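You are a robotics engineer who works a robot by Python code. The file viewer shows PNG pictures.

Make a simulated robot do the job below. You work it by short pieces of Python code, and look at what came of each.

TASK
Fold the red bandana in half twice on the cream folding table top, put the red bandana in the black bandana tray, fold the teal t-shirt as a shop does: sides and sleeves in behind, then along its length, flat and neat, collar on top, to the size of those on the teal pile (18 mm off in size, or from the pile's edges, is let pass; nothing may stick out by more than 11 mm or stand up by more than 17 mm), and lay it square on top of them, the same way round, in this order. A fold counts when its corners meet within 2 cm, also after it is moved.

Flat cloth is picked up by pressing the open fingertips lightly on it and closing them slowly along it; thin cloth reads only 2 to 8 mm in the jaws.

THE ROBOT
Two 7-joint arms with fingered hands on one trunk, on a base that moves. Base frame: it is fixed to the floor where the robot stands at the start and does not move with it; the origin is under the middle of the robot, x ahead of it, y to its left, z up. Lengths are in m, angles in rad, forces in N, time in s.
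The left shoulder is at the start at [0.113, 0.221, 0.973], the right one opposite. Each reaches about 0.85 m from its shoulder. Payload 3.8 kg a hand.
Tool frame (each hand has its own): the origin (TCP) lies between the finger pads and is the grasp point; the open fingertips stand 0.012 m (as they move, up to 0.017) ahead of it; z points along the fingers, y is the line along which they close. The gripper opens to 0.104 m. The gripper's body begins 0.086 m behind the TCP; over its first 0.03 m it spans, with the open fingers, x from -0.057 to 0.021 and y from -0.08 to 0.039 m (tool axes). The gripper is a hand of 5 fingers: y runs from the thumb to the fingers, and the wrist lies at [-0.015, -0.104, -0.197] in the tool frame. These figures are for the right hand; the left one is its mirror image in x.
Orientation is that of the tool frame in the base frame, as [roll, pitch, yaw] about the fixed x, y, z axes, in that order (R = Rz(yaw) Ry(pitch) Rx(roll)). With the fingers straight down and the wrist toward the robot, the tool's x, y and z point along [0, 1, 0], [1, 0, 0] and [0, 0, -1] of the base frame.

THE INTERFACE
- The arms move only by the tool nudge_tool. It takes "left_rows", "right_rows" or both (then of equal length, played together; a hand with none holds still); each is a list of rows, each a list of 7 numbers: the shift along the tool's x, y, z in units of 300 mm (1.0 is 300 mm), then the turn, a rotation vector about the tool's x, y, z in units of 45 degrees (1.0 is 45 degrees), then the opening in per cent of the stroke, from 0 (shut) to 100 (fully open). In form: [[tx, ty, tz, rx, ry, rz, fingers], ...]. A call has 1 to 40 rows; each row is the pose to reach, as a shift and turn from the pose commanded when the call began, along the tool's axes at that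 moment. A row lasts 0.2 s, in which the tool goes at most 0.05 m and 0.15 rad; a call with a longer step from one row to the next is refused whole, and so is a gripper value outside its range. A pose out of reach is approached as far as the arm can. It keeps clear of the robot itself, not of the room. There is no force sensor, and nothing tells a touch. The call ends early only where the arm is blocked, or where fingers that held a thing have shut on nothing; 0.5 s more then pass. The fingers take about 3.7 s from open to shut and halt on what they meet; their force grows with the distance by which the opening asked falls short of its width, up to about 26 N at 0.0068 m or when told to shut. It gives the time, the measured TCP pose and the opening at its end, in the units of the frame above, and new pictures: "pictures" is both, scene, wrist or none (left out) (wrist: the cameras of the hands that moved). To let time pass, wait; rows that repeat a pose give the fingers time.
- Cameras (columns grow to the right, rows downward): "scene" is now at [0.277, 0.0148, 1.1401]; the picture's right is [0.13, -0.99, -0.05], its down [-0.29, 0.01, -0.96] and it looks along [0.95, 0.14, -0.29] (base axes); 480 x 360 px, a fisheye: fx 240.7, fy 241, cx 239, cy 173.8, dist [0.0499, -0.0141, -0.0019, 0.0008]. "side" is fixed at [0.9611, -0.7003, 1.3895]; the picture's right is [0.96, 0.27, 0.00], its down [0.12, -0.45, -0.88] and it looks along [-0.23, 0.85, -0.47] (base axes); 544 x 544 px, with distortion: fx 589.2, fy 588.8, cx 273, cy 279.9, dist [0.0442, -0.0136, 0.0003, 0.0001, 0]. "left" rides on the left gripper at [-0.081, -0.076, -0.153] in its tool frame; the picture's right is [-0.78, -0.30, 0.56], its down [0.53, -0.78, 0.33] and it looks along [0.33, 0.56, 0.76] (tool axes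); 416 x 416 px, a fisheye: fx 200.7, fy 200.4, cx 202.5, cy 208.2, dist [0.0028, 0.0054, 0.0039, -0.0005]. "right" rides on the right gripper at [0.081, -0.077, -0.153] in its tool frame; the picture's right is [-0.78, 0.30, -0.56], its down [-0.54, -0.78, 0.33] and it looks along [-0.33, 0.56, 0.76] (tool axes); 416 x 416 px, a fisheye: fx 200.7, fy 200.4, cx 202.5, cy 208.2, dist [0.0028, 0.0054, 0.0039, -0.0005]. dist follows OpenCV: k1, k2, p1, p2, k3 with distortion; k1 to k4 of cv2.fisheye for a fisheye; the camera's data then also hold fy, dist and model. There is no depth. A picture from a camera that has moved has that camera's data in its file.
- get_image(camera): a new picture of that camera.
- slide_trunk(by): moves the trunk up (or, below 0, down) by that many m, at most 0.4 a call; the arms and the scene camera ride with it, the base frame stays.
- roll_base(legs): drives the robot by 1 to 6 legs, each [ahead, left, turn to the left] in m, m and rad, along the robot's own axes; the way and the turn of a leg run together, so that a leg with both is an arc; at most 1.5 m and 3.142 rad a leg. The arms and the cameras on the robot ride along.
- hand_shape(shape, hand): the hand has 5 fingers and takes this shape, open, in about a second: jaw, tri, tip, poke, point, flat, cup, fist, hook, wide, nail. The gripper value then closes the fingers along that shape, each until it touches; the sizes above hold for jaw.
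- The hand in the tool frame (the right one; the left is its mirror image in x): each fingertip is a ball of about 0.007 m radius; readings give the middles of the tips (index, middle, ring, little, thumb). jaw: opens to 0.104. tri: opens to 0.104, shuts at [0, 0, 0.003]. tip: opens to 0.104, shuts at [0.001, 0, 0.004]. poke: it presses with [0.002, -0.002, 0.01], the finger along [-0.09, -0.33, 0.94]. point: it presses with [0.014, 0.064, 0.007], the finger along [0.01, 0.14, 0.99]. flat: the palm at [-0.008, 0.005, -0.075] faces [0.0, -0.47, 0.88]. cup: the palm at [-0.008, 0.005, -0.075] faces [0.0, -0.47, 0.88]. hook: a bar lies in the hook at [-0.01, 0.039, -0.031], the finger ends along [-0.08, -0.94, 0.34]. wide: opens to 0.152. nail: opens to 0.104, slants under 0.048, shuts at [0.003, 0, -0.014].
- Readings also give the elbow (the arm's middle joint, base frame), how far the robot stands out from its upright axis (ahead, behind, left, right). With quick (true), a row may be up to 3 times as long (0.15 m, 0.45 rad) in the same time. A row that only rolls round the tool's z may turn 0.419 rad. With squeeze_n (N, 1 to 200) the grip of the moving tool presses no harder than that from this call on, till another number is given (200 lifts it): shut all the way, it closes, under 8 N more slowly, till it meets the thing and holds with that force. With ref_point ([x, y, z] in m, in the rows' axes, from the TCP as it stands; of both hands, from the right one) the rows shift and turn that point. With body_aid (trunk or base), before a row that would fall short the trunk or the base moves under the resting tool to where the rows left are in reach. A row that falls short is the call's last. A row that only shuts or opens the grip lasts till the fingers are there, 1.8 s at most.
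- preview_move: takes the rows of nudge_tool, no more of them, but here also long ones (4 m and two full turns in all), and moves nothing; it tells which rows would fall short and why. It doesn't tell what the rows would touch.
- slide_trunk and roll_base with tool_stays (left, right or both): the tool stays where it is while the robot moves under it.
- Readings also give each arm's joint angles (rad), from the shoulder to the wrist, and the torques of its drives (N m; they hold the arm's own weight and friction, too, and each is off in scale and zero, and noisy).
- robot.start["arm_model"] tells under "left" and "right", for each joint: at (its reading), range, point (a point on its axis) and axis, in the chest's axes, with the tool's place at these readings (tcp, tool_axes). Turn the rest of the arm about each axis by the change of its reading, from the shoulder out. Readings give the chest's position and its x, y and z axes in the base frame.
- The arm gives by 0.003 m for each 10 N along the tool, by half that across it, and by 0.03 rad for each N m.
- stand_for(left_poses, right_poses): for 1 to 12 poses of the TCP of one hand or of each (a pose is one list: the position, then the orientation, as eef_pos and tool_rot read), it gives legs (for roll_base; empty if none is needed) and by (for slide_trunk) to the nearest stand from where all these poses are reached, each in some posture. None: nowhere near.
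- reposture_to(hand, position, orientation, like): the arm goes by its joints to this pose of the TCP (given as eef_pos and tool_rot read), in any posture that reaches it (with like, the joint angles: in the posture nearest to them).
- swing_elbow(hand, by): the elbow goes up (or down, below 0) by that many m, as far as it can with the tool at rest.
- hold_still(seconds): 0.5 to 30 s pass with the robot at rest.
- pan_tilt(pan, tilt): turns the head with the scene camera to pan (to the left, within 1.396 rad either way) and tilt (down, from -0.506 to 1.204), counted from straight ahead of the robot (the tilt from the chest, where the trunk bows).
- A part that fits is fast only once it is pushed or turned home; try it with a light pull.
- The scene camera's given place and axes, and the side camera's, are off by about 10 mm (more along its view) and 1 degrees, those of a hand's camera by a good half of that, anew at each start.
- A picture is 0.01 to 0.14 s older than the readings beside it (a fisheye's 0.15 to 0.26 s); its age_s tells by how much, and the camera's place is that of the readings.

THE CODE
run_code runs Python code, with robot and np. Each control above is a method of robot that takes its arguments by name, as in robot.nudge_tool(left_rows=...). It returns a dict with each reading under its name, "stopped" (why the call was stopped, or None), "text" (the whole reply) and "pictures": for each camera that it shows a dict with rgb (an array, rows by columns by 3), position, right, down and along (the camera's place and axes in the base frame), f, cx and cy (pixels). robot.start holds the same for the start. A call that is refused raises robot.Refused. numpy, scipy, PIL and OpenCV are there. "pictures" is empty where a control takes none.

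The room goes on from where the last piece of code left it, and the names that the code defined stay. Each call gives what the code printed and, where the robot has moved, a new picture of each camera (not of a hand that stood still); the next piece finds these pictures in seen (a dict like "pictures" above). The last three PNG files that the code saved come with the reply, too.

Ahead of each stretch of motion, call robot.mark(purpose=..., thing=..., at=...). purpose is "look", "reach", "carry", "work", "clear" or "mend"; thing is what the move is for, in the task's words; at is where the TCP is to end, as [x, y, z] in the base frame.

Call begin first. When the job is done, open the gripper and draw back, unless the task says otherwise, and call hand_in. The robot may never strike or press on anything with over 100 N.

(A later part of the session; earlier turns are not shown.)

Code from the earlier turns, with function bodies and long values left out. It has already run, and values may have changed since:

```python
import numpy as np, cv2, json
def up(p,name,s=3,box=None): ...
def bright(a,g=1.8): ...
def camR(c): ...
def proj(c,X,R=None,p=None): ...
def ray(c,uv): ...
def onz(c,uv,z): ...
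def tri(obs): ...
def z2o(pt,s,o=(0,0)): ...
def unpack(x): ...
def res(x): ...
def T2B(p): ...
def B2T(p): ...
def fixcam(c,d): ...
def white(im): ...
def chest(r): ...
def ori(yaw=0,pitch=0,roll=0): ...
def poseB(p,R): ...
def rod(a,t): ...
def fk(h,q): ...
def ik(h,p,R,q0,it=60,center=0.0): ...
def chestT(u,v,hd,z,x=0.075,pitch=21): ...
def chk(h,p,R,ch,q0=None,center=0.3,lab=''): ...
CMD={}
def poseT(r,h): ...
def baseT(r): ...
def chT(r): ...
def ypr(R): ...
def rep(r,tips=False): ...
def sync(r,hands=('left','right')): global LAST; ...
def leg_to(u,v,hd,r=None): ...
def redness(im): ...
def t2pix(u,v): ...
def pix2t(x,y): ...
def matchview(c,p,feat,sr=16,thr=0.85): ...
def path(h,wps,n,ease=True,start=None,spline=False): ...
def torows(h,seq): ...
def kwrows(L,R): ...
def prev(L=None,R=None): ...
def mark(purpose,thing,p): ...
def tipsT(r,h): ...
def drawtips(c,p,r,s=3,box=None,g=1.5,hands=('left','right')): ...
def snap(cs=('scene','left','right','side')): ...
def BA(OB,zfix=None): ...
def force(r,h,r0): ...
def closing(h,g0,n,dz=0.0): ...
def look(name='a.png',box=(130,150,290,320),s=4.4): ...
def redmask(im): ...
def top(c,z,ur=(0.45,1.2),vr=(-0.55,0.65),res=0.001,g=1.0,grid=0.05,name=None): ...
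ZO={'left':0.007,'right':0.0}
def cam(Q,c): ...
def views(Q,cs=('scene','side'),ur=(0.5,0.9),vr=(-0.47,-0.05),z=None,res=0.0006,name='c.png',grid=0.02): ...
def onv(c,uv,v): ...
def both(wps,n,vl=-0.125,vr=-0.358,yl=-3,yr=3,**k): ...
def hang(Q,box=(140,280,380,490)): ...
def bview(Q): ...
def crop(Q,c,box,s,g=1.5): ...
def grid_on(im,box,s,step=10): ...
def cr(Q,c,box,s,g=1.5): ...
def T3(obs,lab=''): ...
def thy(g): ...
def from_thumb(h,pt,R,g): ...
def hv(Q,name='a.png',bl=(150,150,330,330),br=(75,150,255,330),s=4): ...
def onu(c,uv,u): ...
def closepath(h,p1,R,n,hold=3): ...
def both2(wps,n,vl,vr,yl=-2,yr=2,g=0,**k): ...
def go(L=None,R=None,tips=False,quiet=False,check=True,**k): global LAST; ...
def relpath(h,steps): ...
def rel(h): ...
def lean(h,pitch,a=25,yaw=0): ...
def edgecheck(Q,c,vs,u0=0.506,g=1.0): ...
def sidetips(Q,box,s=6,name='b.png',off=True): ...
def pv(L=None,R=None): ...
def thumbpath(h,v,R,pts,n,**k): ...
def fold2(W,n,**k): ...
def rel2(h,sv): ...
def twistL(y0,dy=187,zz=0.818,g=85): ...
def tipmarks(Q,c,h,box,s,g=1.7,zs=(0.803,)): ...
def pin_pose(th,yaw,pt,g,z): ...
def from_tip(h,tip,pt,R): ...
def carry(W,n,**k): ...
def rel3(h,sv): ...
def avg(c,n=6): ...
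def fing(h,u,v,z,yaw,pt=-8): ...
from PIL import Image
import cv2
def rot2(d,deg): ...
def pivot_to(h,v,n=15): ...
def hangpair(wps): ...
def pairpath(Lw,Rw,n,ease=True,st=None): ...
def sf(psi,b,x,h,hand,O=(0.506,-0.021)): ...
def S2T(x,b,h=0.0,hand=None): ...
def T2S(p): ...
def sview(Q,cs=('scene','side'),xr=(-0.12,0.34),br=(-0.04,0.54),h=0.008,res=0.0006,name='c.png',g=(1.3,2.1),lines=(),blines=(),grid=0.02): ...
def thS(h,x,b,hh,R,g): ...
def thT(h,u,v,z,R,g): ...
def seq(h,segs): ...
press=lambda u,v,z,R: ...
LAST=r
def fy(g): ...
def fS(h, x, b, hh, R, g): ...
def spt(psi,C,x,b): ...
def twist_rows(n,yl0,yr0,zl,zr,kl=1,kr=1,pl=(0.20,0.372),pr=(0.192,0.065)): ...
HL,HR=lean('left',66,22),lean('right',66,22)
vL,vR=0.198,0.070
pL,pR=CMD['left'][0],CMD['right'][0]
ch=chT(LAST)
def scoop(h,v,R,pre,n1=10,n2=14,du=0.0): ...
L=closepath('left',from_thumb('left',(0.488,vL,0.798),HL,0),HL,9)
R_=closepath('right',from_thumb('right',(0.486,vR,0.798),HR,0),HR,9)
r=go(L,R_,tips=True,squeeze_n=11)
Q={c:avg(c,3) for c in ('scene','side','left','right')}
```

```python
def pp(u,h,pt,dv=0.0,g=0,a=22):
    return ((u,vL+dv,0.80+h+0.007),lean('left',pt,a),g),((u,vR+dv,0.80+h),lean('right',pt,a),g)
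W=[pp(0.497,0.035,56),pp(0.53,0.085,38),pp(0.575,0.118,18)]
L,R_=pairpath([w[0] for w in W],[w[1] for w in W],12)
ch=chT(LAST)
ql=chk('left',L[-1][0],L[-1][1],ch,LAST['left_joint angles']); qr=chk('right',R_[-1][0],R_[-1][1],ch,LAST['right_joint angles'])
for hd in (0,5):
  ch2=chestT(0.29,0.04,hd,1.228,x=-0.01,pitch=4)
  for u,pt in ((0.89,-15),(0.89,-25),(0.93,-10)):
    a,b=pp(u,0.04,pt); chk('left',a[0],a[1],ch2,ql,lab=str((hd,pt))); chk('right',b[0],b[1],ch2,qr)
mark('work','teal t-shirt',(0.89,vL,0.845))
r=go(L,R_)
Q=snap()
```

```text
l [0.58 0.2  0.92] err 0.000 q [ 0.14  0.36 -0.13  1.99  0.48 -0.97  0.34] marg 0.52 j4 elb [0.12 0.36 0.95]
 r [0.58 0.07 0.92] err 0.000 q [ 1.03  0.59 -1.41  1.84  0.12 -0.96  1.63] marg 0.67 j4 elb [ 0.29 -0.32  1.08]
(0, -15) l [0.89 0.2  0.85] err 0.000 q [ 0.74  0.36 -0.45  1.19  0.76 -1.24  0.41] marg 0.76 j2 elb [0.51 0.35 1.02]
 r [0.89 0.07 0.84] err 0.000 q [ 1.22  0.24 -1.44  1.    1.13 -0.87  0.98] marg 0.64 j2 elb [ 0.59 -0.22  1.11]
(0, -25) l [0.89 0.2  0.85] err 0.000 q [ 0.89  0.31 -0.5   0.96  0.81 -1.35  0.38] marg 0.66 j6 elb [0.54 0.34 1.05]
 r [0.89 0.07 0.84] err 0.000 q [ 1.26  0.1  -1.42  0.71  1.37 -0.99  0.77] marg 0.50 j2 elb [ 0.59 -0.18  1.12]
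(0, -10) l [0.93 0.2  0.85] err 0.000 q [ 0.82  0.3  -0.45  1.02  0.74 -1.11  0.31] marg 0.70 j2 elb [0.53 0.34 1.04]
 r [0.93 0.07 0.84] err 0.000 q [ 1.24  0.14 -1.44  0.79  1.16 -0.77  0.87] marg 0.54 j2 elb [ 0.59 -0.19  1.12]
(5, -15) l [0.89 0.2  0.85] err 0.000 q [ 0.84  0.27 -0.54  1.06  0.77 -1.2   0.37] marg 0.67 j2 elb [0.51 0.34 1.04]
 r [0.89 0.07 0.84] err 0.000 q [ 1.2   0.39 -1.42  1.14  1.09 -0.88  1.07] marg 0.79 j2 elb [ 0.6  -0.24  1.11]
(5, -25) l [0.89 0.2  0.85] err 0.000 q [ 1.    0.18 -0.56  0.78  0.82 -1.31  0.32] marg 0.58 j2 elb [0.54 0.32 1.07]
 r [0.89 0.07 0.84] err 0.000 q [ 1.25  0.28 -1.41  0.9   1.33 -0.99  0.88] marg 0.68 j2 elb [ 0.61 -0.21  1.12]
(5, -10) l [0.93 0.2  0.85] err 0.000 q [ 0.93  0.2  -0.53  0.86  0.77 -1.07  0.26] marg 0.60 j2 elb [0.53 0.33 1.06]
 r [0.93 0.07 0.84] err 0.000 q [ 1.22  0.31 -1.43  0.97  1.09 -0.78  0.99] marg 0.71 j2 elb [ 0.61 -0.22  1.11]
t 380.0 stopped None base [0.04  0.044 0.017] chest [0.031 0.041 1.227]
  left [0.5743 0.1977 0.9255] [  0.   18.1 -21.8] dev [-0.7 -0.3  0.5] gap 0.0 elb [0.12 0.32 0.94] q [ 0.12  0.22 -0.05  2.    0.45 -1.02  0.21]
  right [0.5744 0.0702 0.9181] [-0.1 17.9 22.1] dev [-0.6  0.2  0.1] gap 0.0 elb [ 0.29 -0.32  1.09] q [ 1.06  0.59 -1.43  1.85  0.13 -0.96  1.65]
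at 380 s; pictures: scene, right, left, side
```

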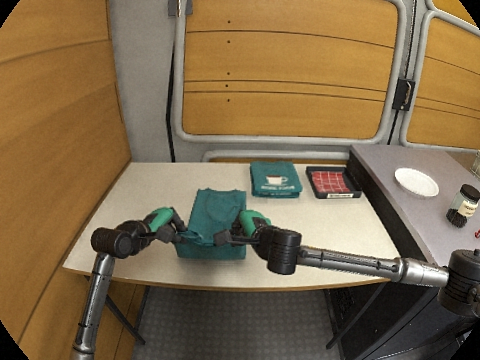

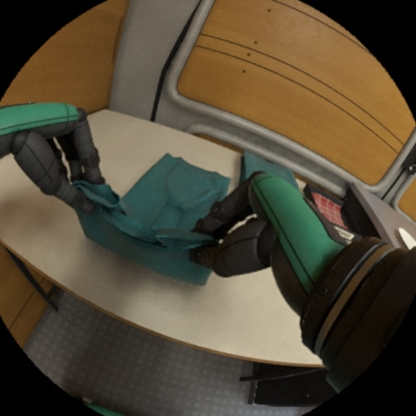

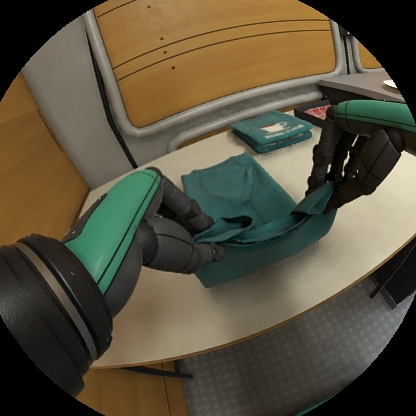

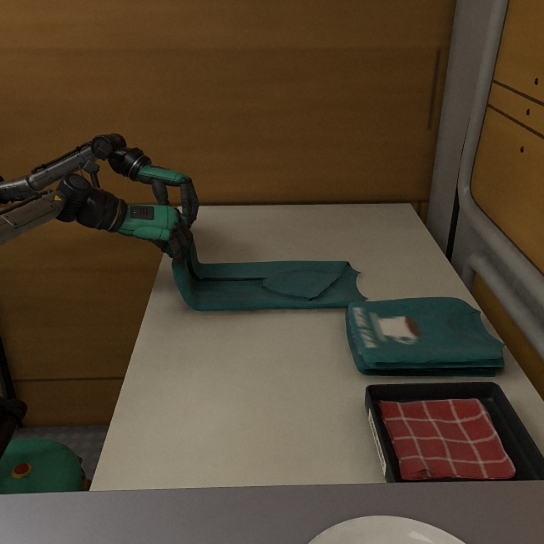

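```python
r=robot.roll_base(legs=[leg_to(0.266,0.042,0)]); sync(r); rep(r)
Q={c:avg(c,3) for c in ('scene','side','left','right')}
views(Q,('scene','side'),ur=(0.60,1.02),vr=(-0.04,0.32),z=0.806,res=0.0005,grid=0.02)
Image.fromarray(cr(Q,'side',(180,170,400,340),6.5,2.1)).save('a.png')
```

```text
t 382.7 stopped None base [0.264 0.038 0.189] chest [0.254 0.038 1.227]
  left [0.7983 0.195  0.9261] [ -0.1  18.2 -21.8] dev [0. 0. 0.] gap 0.0 elb [0.34 0.32 0.94] q [ 0.12  0.22 -0.05  2.    0.45 -1.02  0.21]
  right [0.7983 0.0674 0.9187] [-0.2 18.  22.1] dev [0. 0. 0.] gap 0.0 elb [ 0.51 -0.32  1.09] q [ 1.06  0.59 -1.43  1.85  0.13 -0.96  1.65]
at 383 s; pictures: scene, right, left, side, c.png, a.png
```

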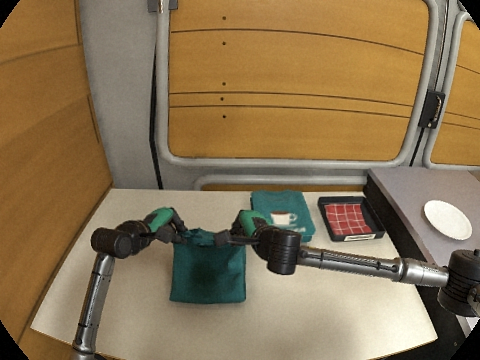

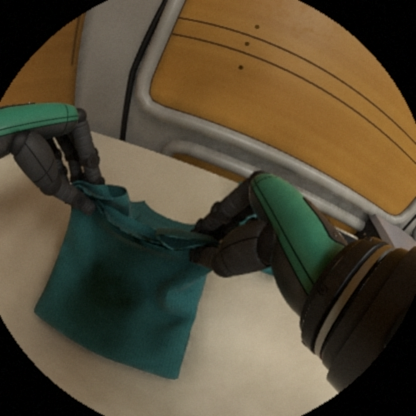

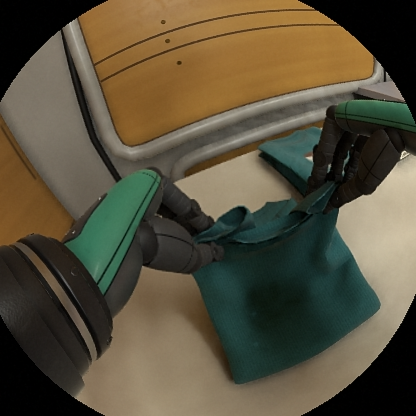

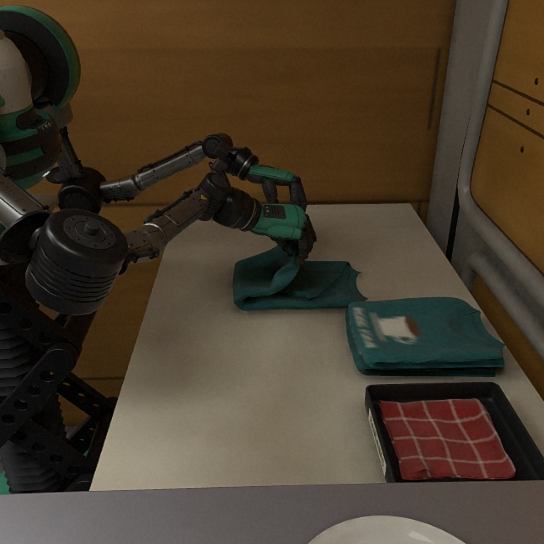

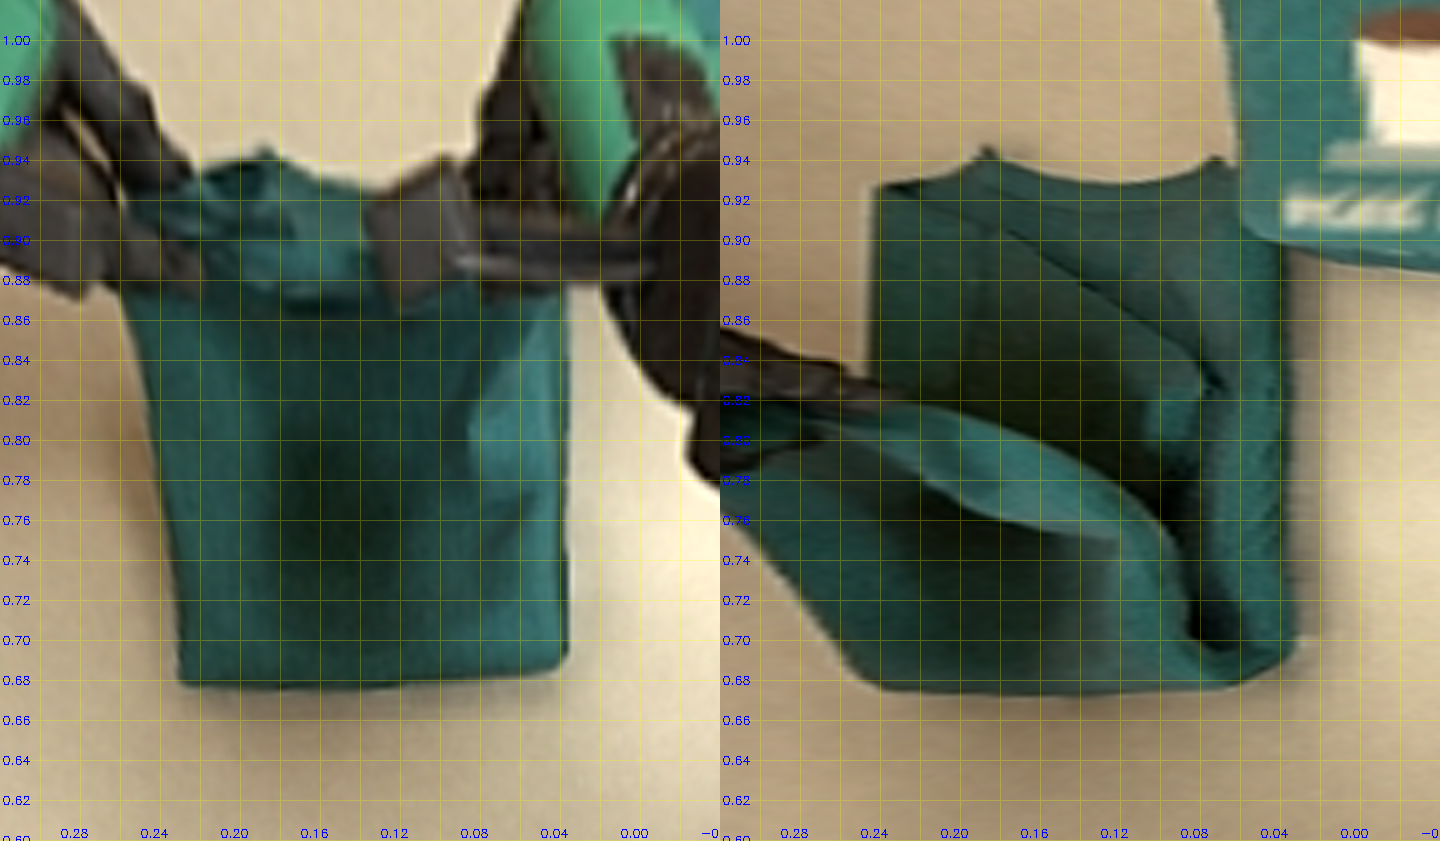

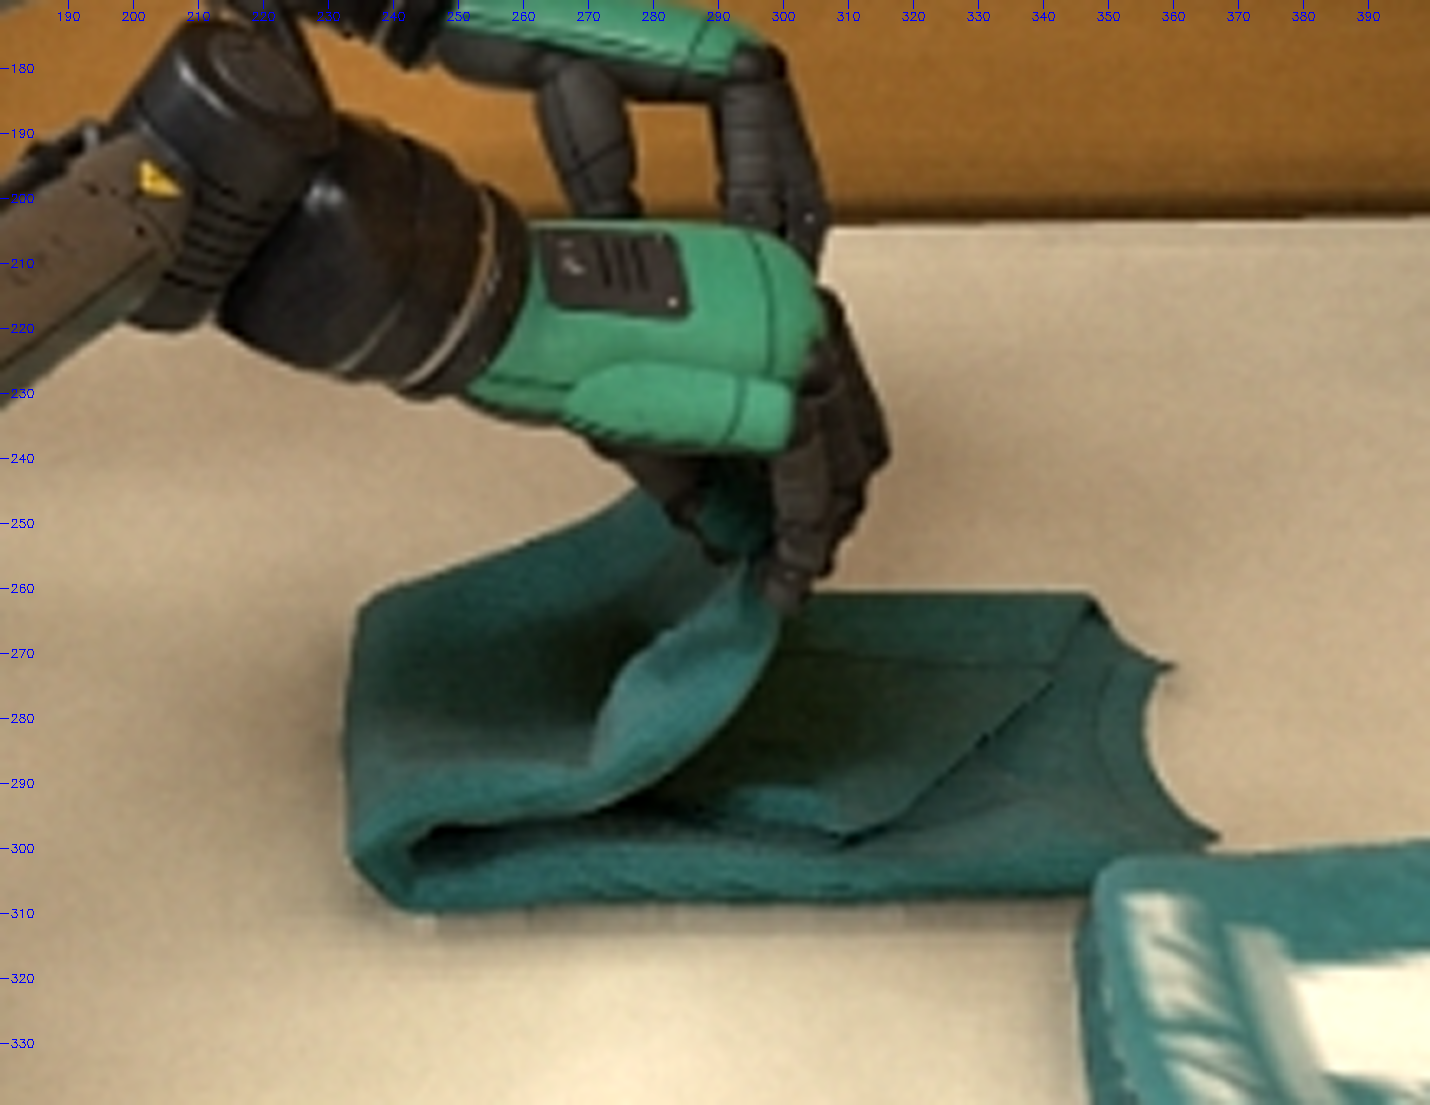

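```python
W=[pp(0.848,0.088,-4,-0.004),pp(0.884,0.044,-22,-0.005)]
L,R_=pairpath([w[0] for w in W],[w[1] for w in W],11)
r=go(L,R_)
Q={c:avg(c,3) for c in ('scene','side','left','right')}
views(Q,('scene','side'),ur=(0.64,1.02),vr=(-0.04,0.32),z=0.812,res=0.0005,grid=0.02)
Image.fromarray(cr(Q,'side',(220,200,400,340),8,2.1)).save('a.png')
hv(Q,'b.png',bl=(150,100,400,380),br=(10,100,260,380),s=3.6)
```

```text
t 386.2 stopped None base [0.264 0.038 0.189] chest [0.256 0.039 1.228]
  left [0.8854 0.1926 0.8495] [  0.1 -22.1 -22. ] dev [ 1.4 -0.4 -1.5] gap 0.0 elb [0.53 0.3  1.05] q [ 0.89  0.18 -0.29  0.89  0.61 -1.35  0.28]
  right [0.8849 0.0648 0.8427] [ -0.  -22.1  21.8] dev [ 0.9 -0.2 -1.3] gap 0.0 elb [ 0.57 -0.17  1.12] q [ 1.24  0.05 -1.31  0.62  1.28 -0.98  0.7 ]
at 386 s; pictures: scene, right, left, side, c.png, a.png, b.png
```

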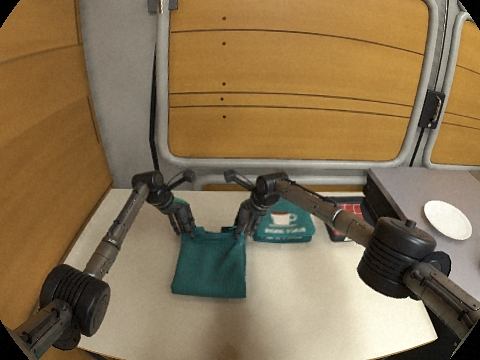

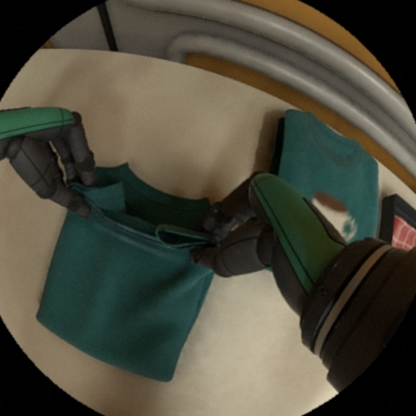

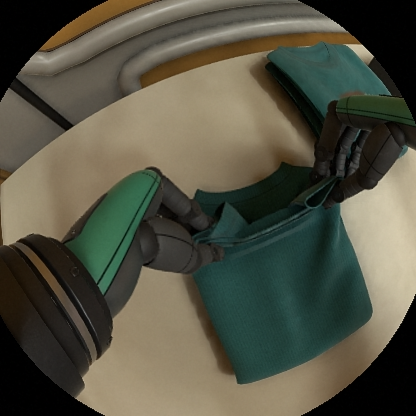

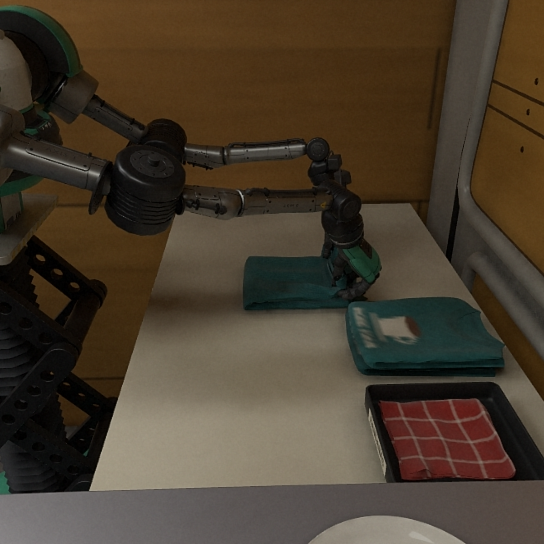

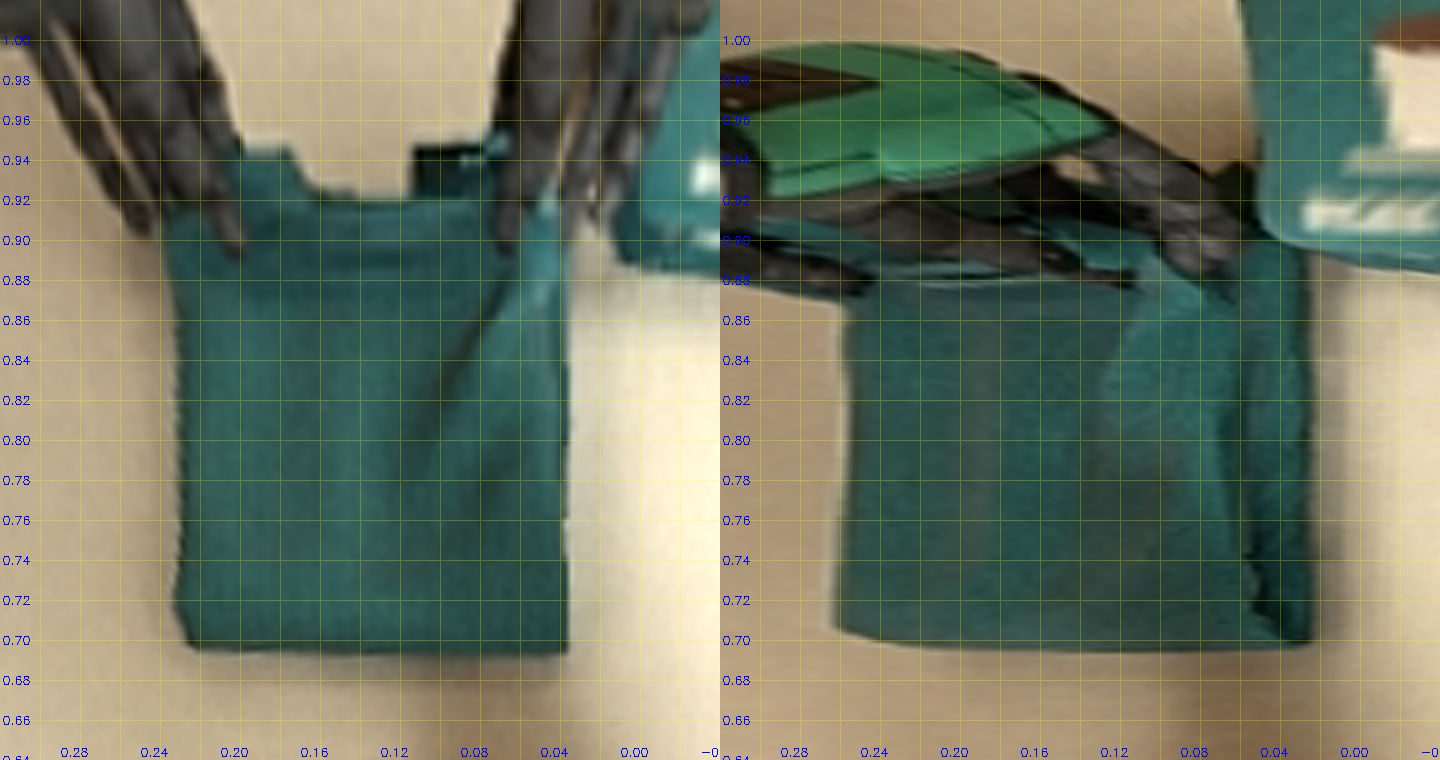

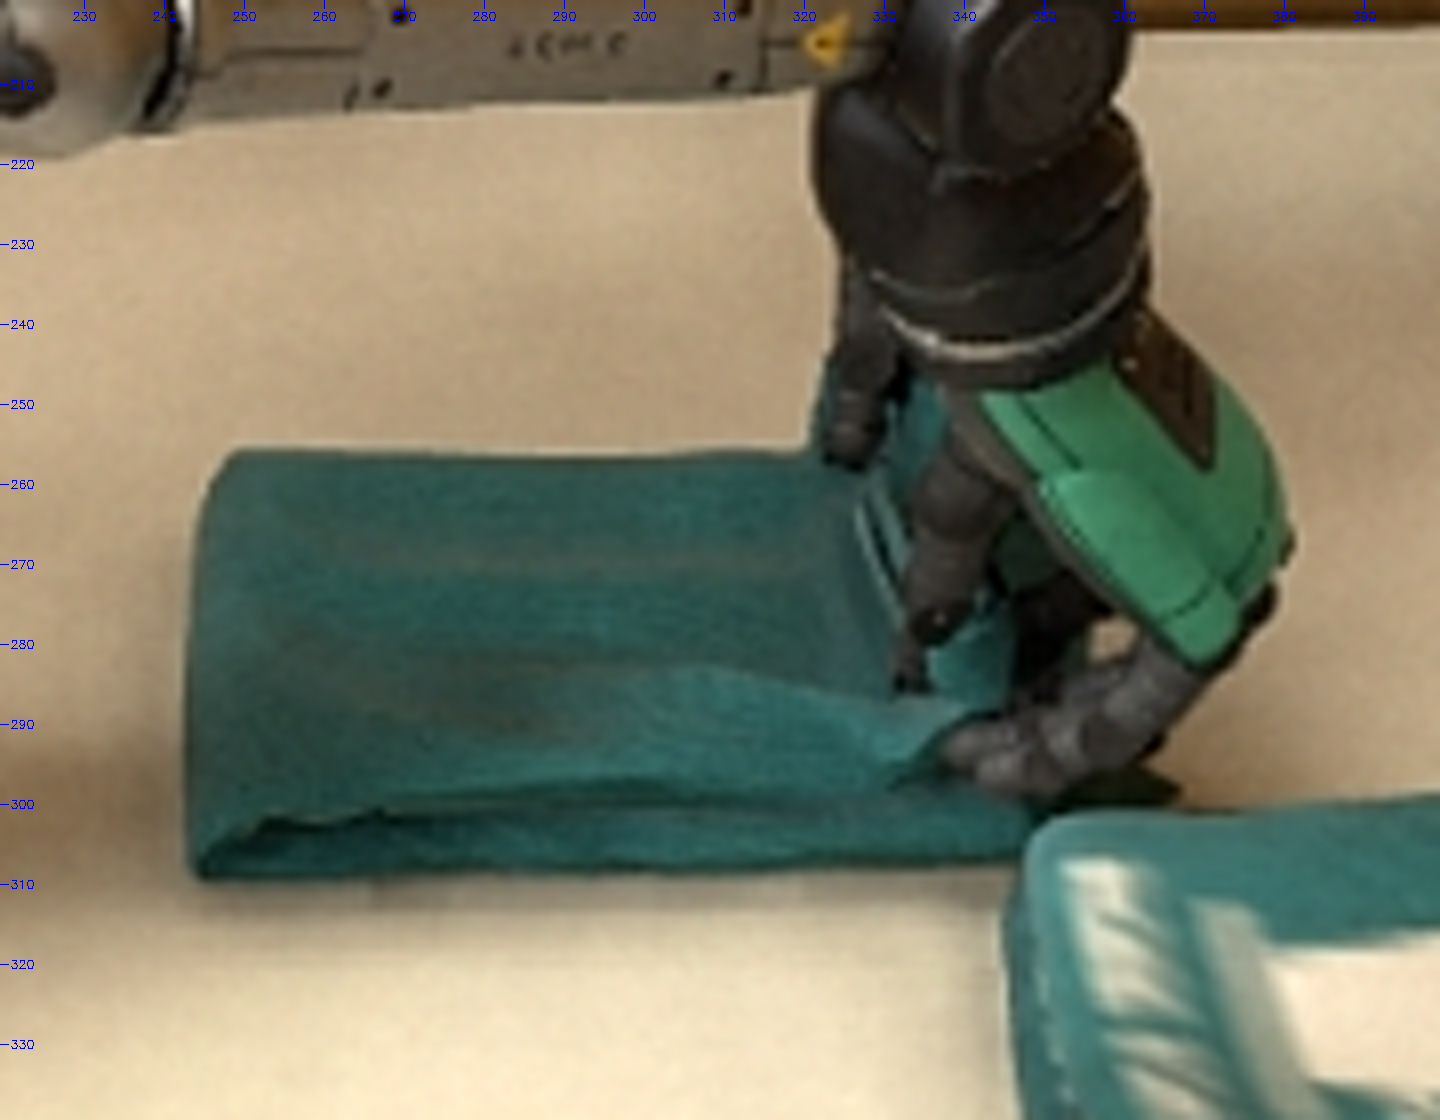

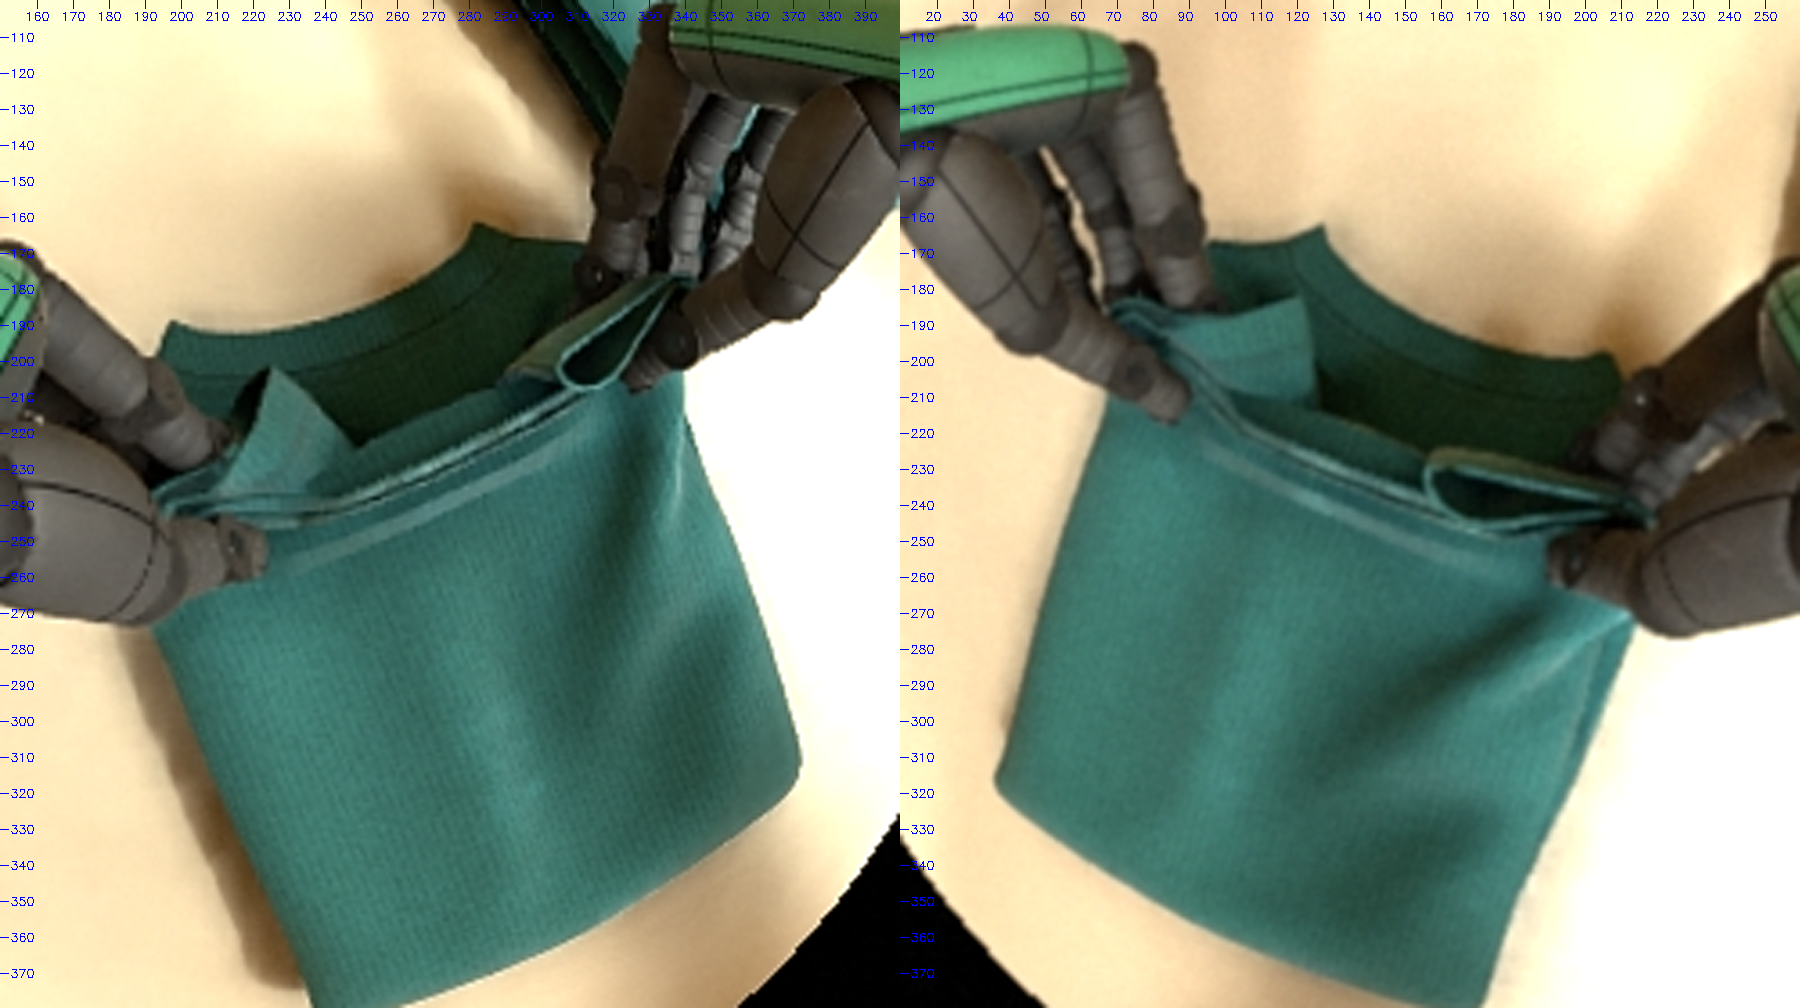

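```python
def fT(h,u,v,z,R,g):
    return (np.array([u,v,z+ZO[h]])-R@np.array([0,fy(g),0.004]),R,g)
def relrows(h,v):
    R=lean(h,-22,22); s=1 if h=='left' else -1
    return seq(h,[([((0.890,v,0.842+ZO[h]),R,0)],2,False),([fT(h,0.908,v,0.835,R,32)],6,False),
      ([fT(h,0.935,v,0.838,lean(h,-13,22),42),fT(h,0.952,v,0.852,lean(h,-6,22),55),fT(h,0.93,v+s*0.01,0.90,lean(h,-6,22),75)],9,True)])
L=relrows('left',vL-0.005); R_=relrows('right',vR-0.004)
mark('clear','teal t-shirt',L[-1][0])
r=go(L,R_)
Q={c:avg(c,3) for c in ('scene','side','left','right')}
views(Q,('scene','side'),ur=(0.64,1.02),vr=(-0.04,0.32),z=0.815,res=0.0005,grid=0.02)
Image.fromarray(cr(Q,'side',(220,200,400,340),8,2.1)).save('a.png')
hv(Q,'b.png',bl=(150,100,400,400),br=(10,100,260,400),s=3.4)
```

```text
t 391.5 stopped None base [0.264 0.038 0.189] chest [0.256 0.038 1.227]
  left [0.8861 0.2044 0.915 ] [  0.1  -6.  -22.1] dev [ 1.4 -0.1 -0.5] gap 0.0775 elb [0.49 0.34 1.02] q [ 0.71  0.3  -0.26  1.36  0.63 -1.31  0.35]
  right [0.8861 0.0545 0.9072] [-0.  -6.  21.7] dev [ 1.4  0.  -1.3] gap 0.0793 elb [ 0.56 -0.26  1.13] q [ 1.28  0.36 -1.4   1.22  1.   -0.89  1.09]
at 391 s; pictures: scene, right, left, side, c.png, a.png, b.png
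```

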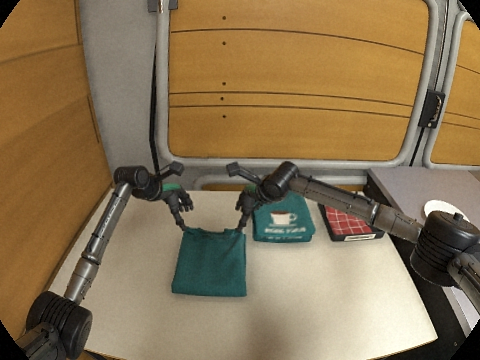

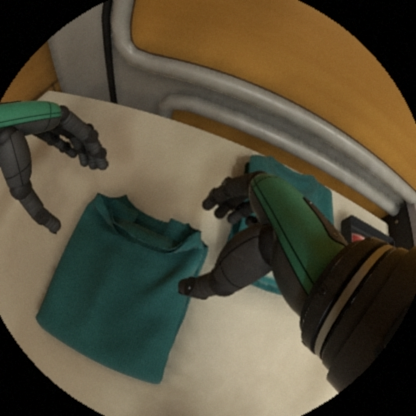

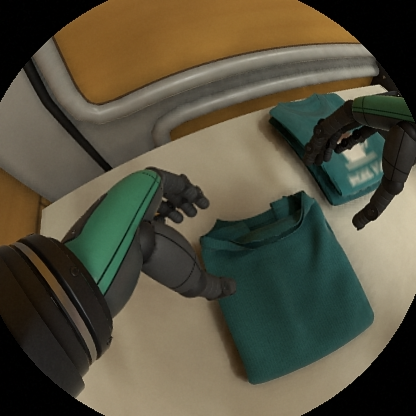

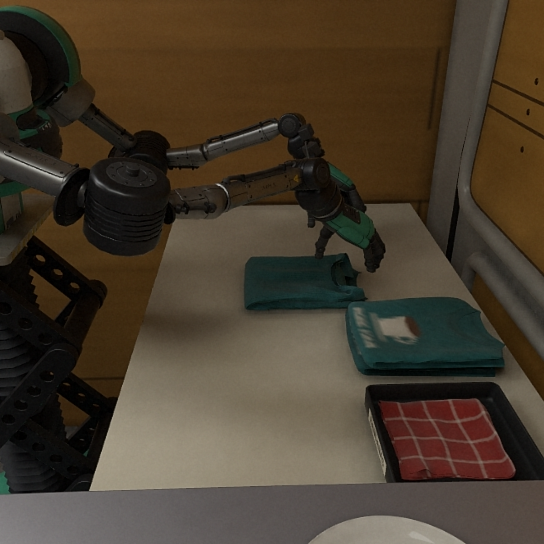

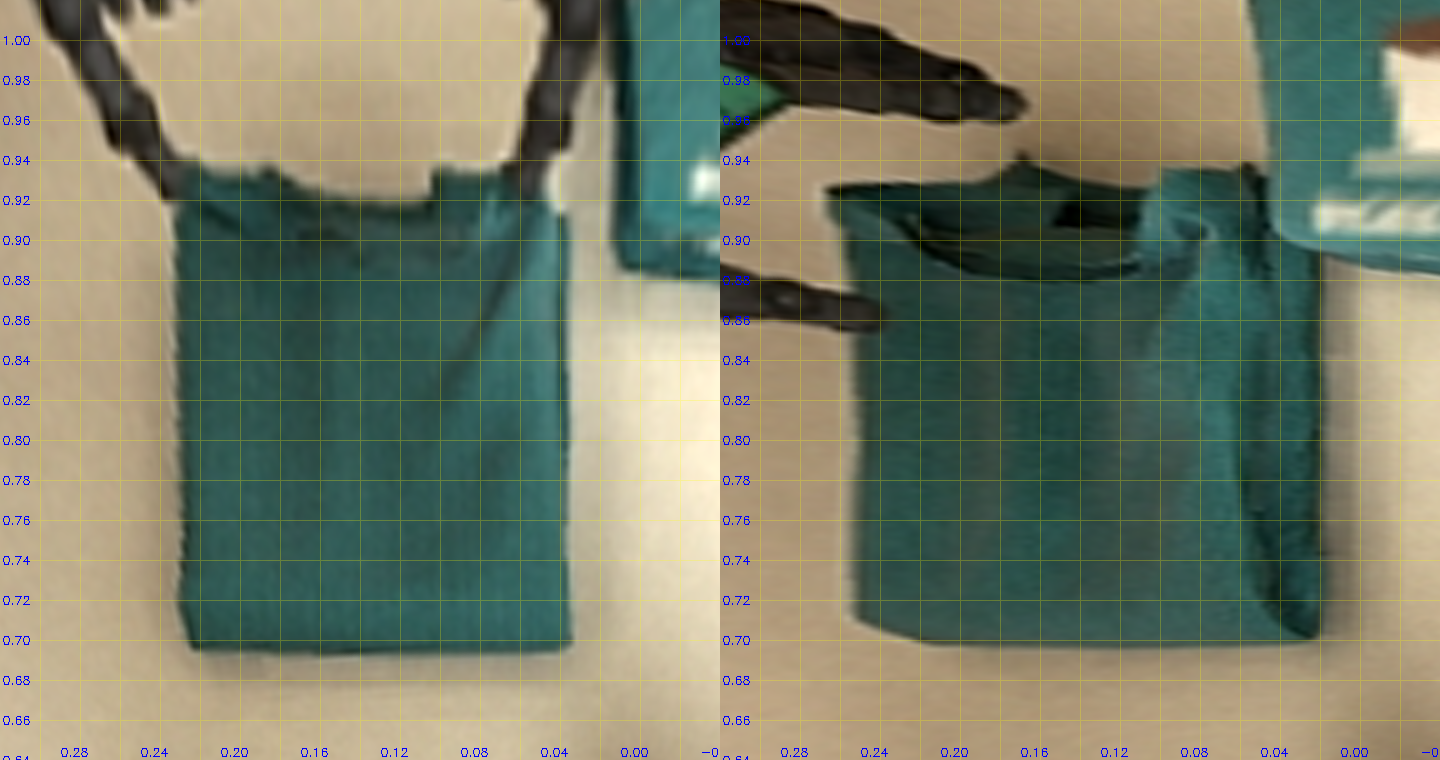

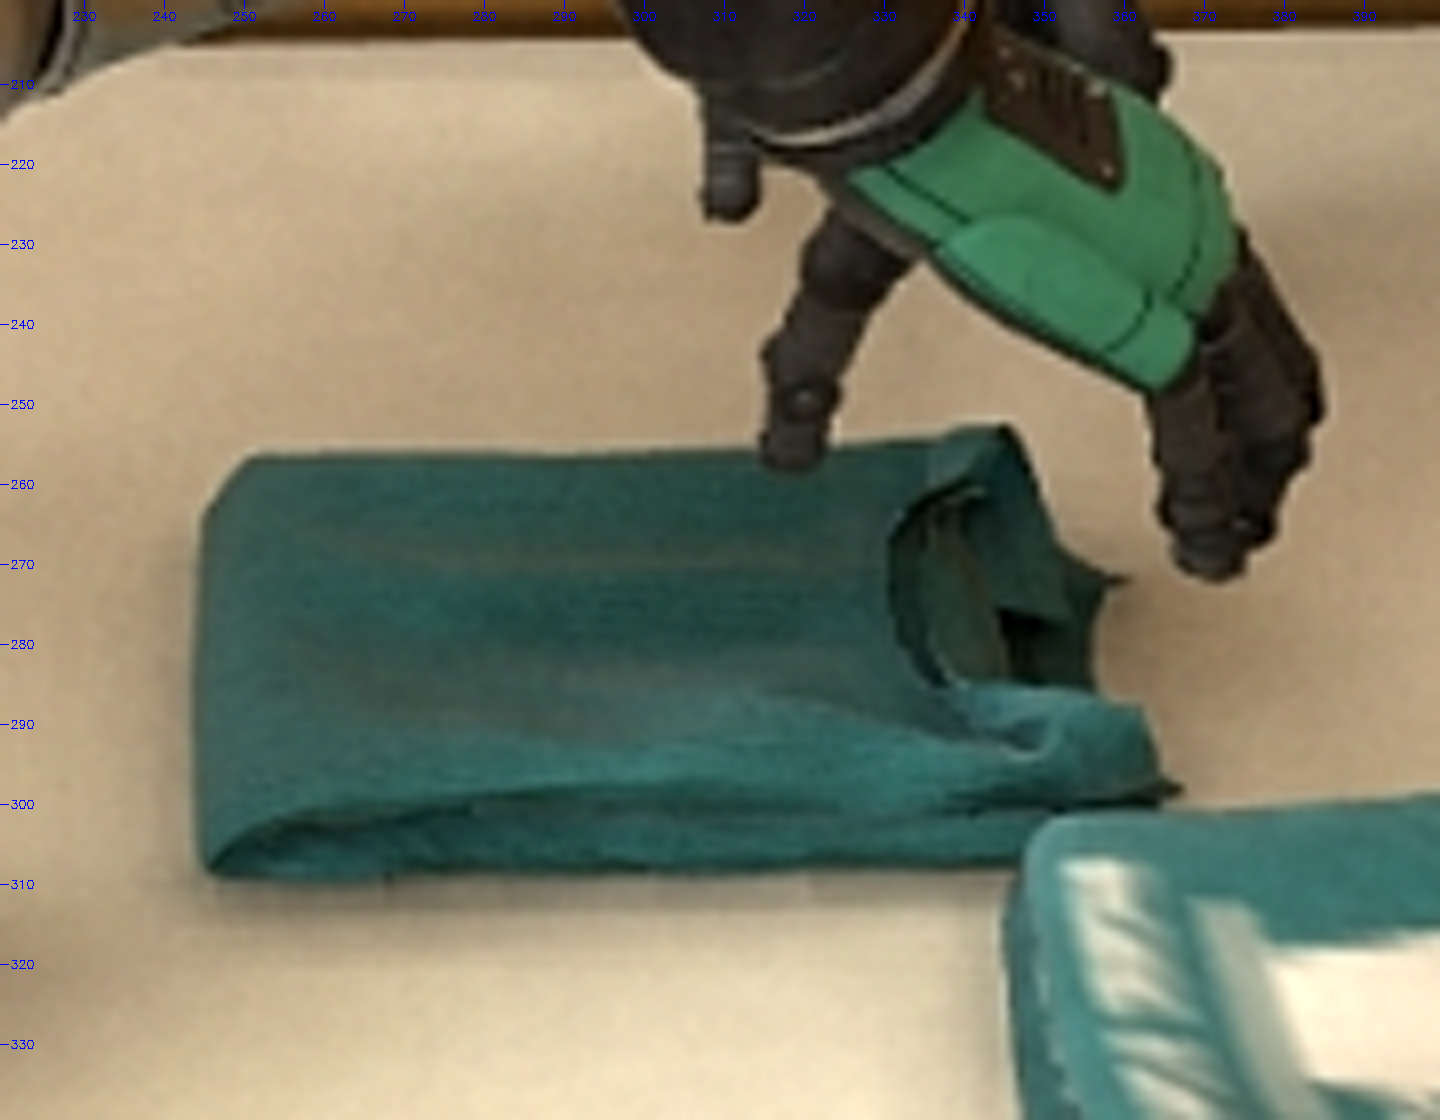

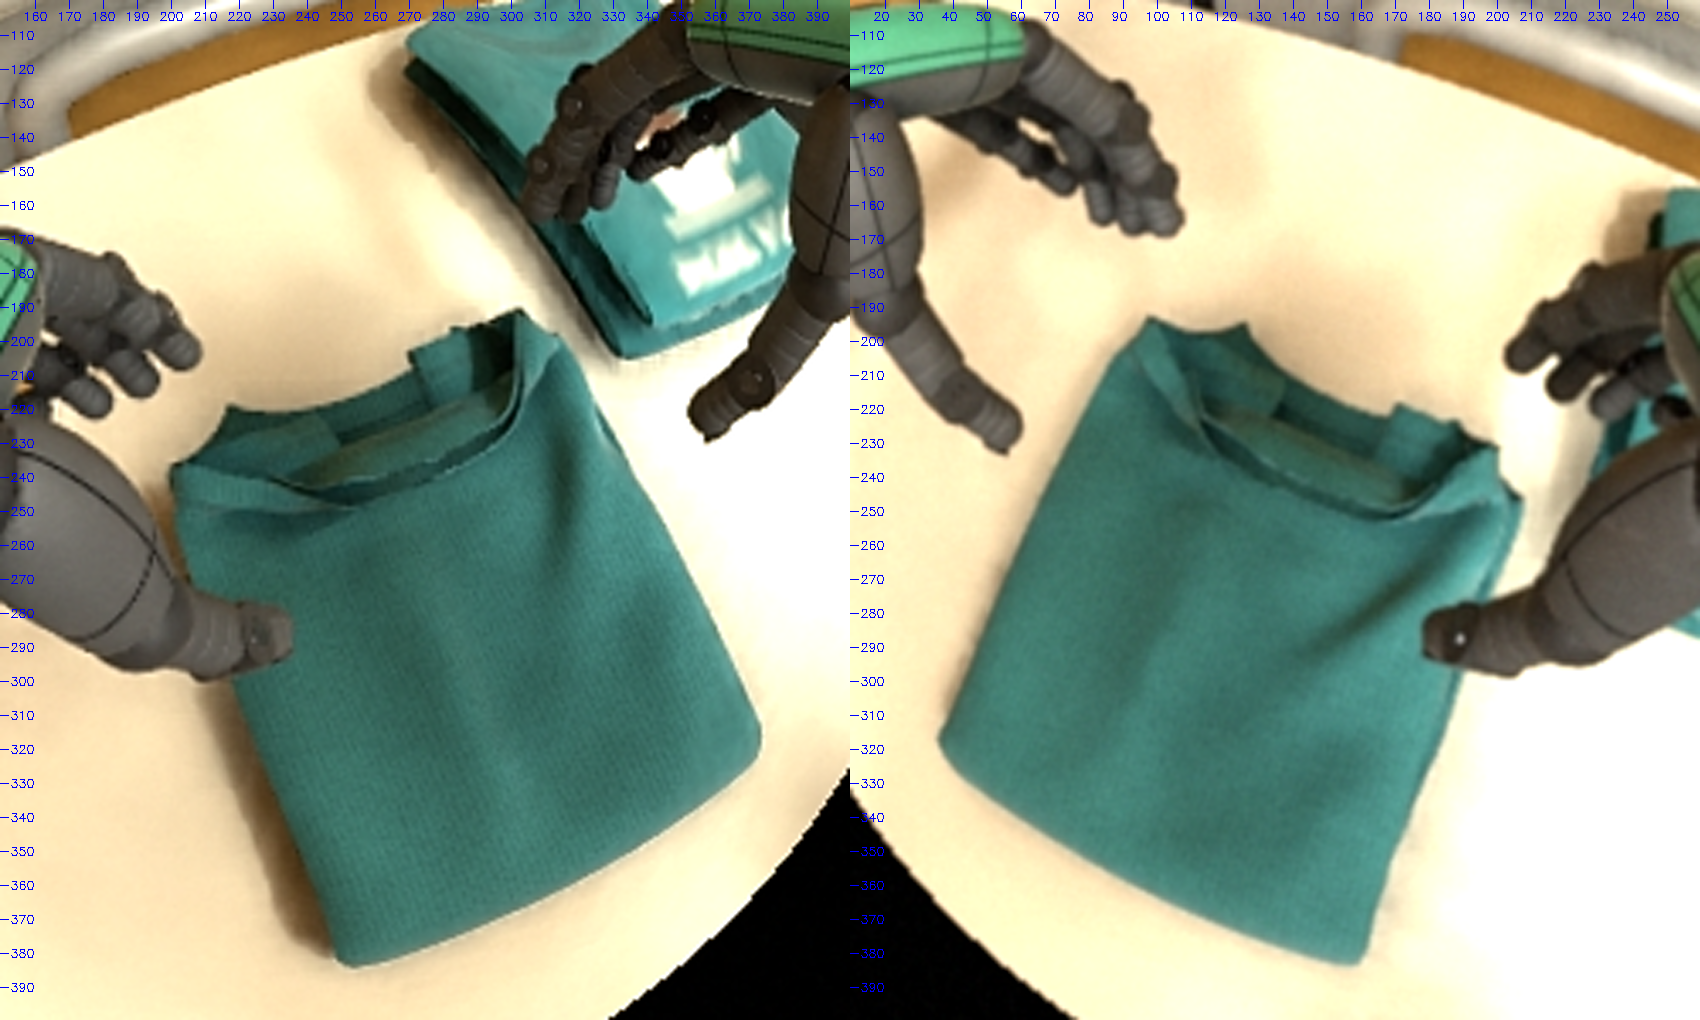

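```python
sc,sd,cl,crr=[cam(Q,c) for c in ('scene','side','left','right')]
def rayviz(uvs,zs,src,dst,box,s,g=1.9):
    im=cr(Q,dst,box,s,g).copy(); cm=cam(Q,dst)
    for uv in uvs:
        for z in zs:
            X=onz(cam(Q,src),uv,z); p=proj(cm,X)[0]
            c=(int((p[0]-box[0]+0.5)*s),int((p[1]-box[1]+0.5)*s)); cv2.circle(im,c,2,(255,0,0),-1); cv2.putText(im,'%d'%round((z-0.8)*1000),(c[0]+3,c[1]-3),0,0.35,(255,255,0),1)
    return im
zs=[0.815,0.82,0.825,0.83,0.835,0.84,0.845]
uvs=[(330.5,272),(334,282)]
Image.fromarray(np.hstack([rayviz(uvs,zs,'side','left',(195,185,325,275),7.5),rayviz(uvs,zs,'side','right',(85,185,215,275),7.5)])).save('a.png')
for z in zs: print(z,[B2T(onz(sd,uv,z)).round(3) for uv in uvs])
```

```text
0.815 [array([0.88 , 0.171, 0.815]), array([0.882, 0.126, 0.815])]
0.82 [array([0.879, 0.161, 0.82 ]), array([0.881, 0.116, 0.82 ])]
0.825 [array([0.878, 0.151, 0.825]), array([0.879, 0.107, 0.825])]
0.83 [array([0.876, 0.142, 0.83 ]), array([0.878, 0.097, 0.83 ])]
0.835 [array([0.875, 0.132, 0.835]), array([0.877, 0.088, 0.835])]
0.84 [array([0.873, 0.122, 0.84 ]), array([0.875, 0.079, 0.84 ])]
0.845 [array([0.872, 0.112, 0.845]), array([0.874, 0.069, 0.845])]
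at 391 s; pictures: a.png
```

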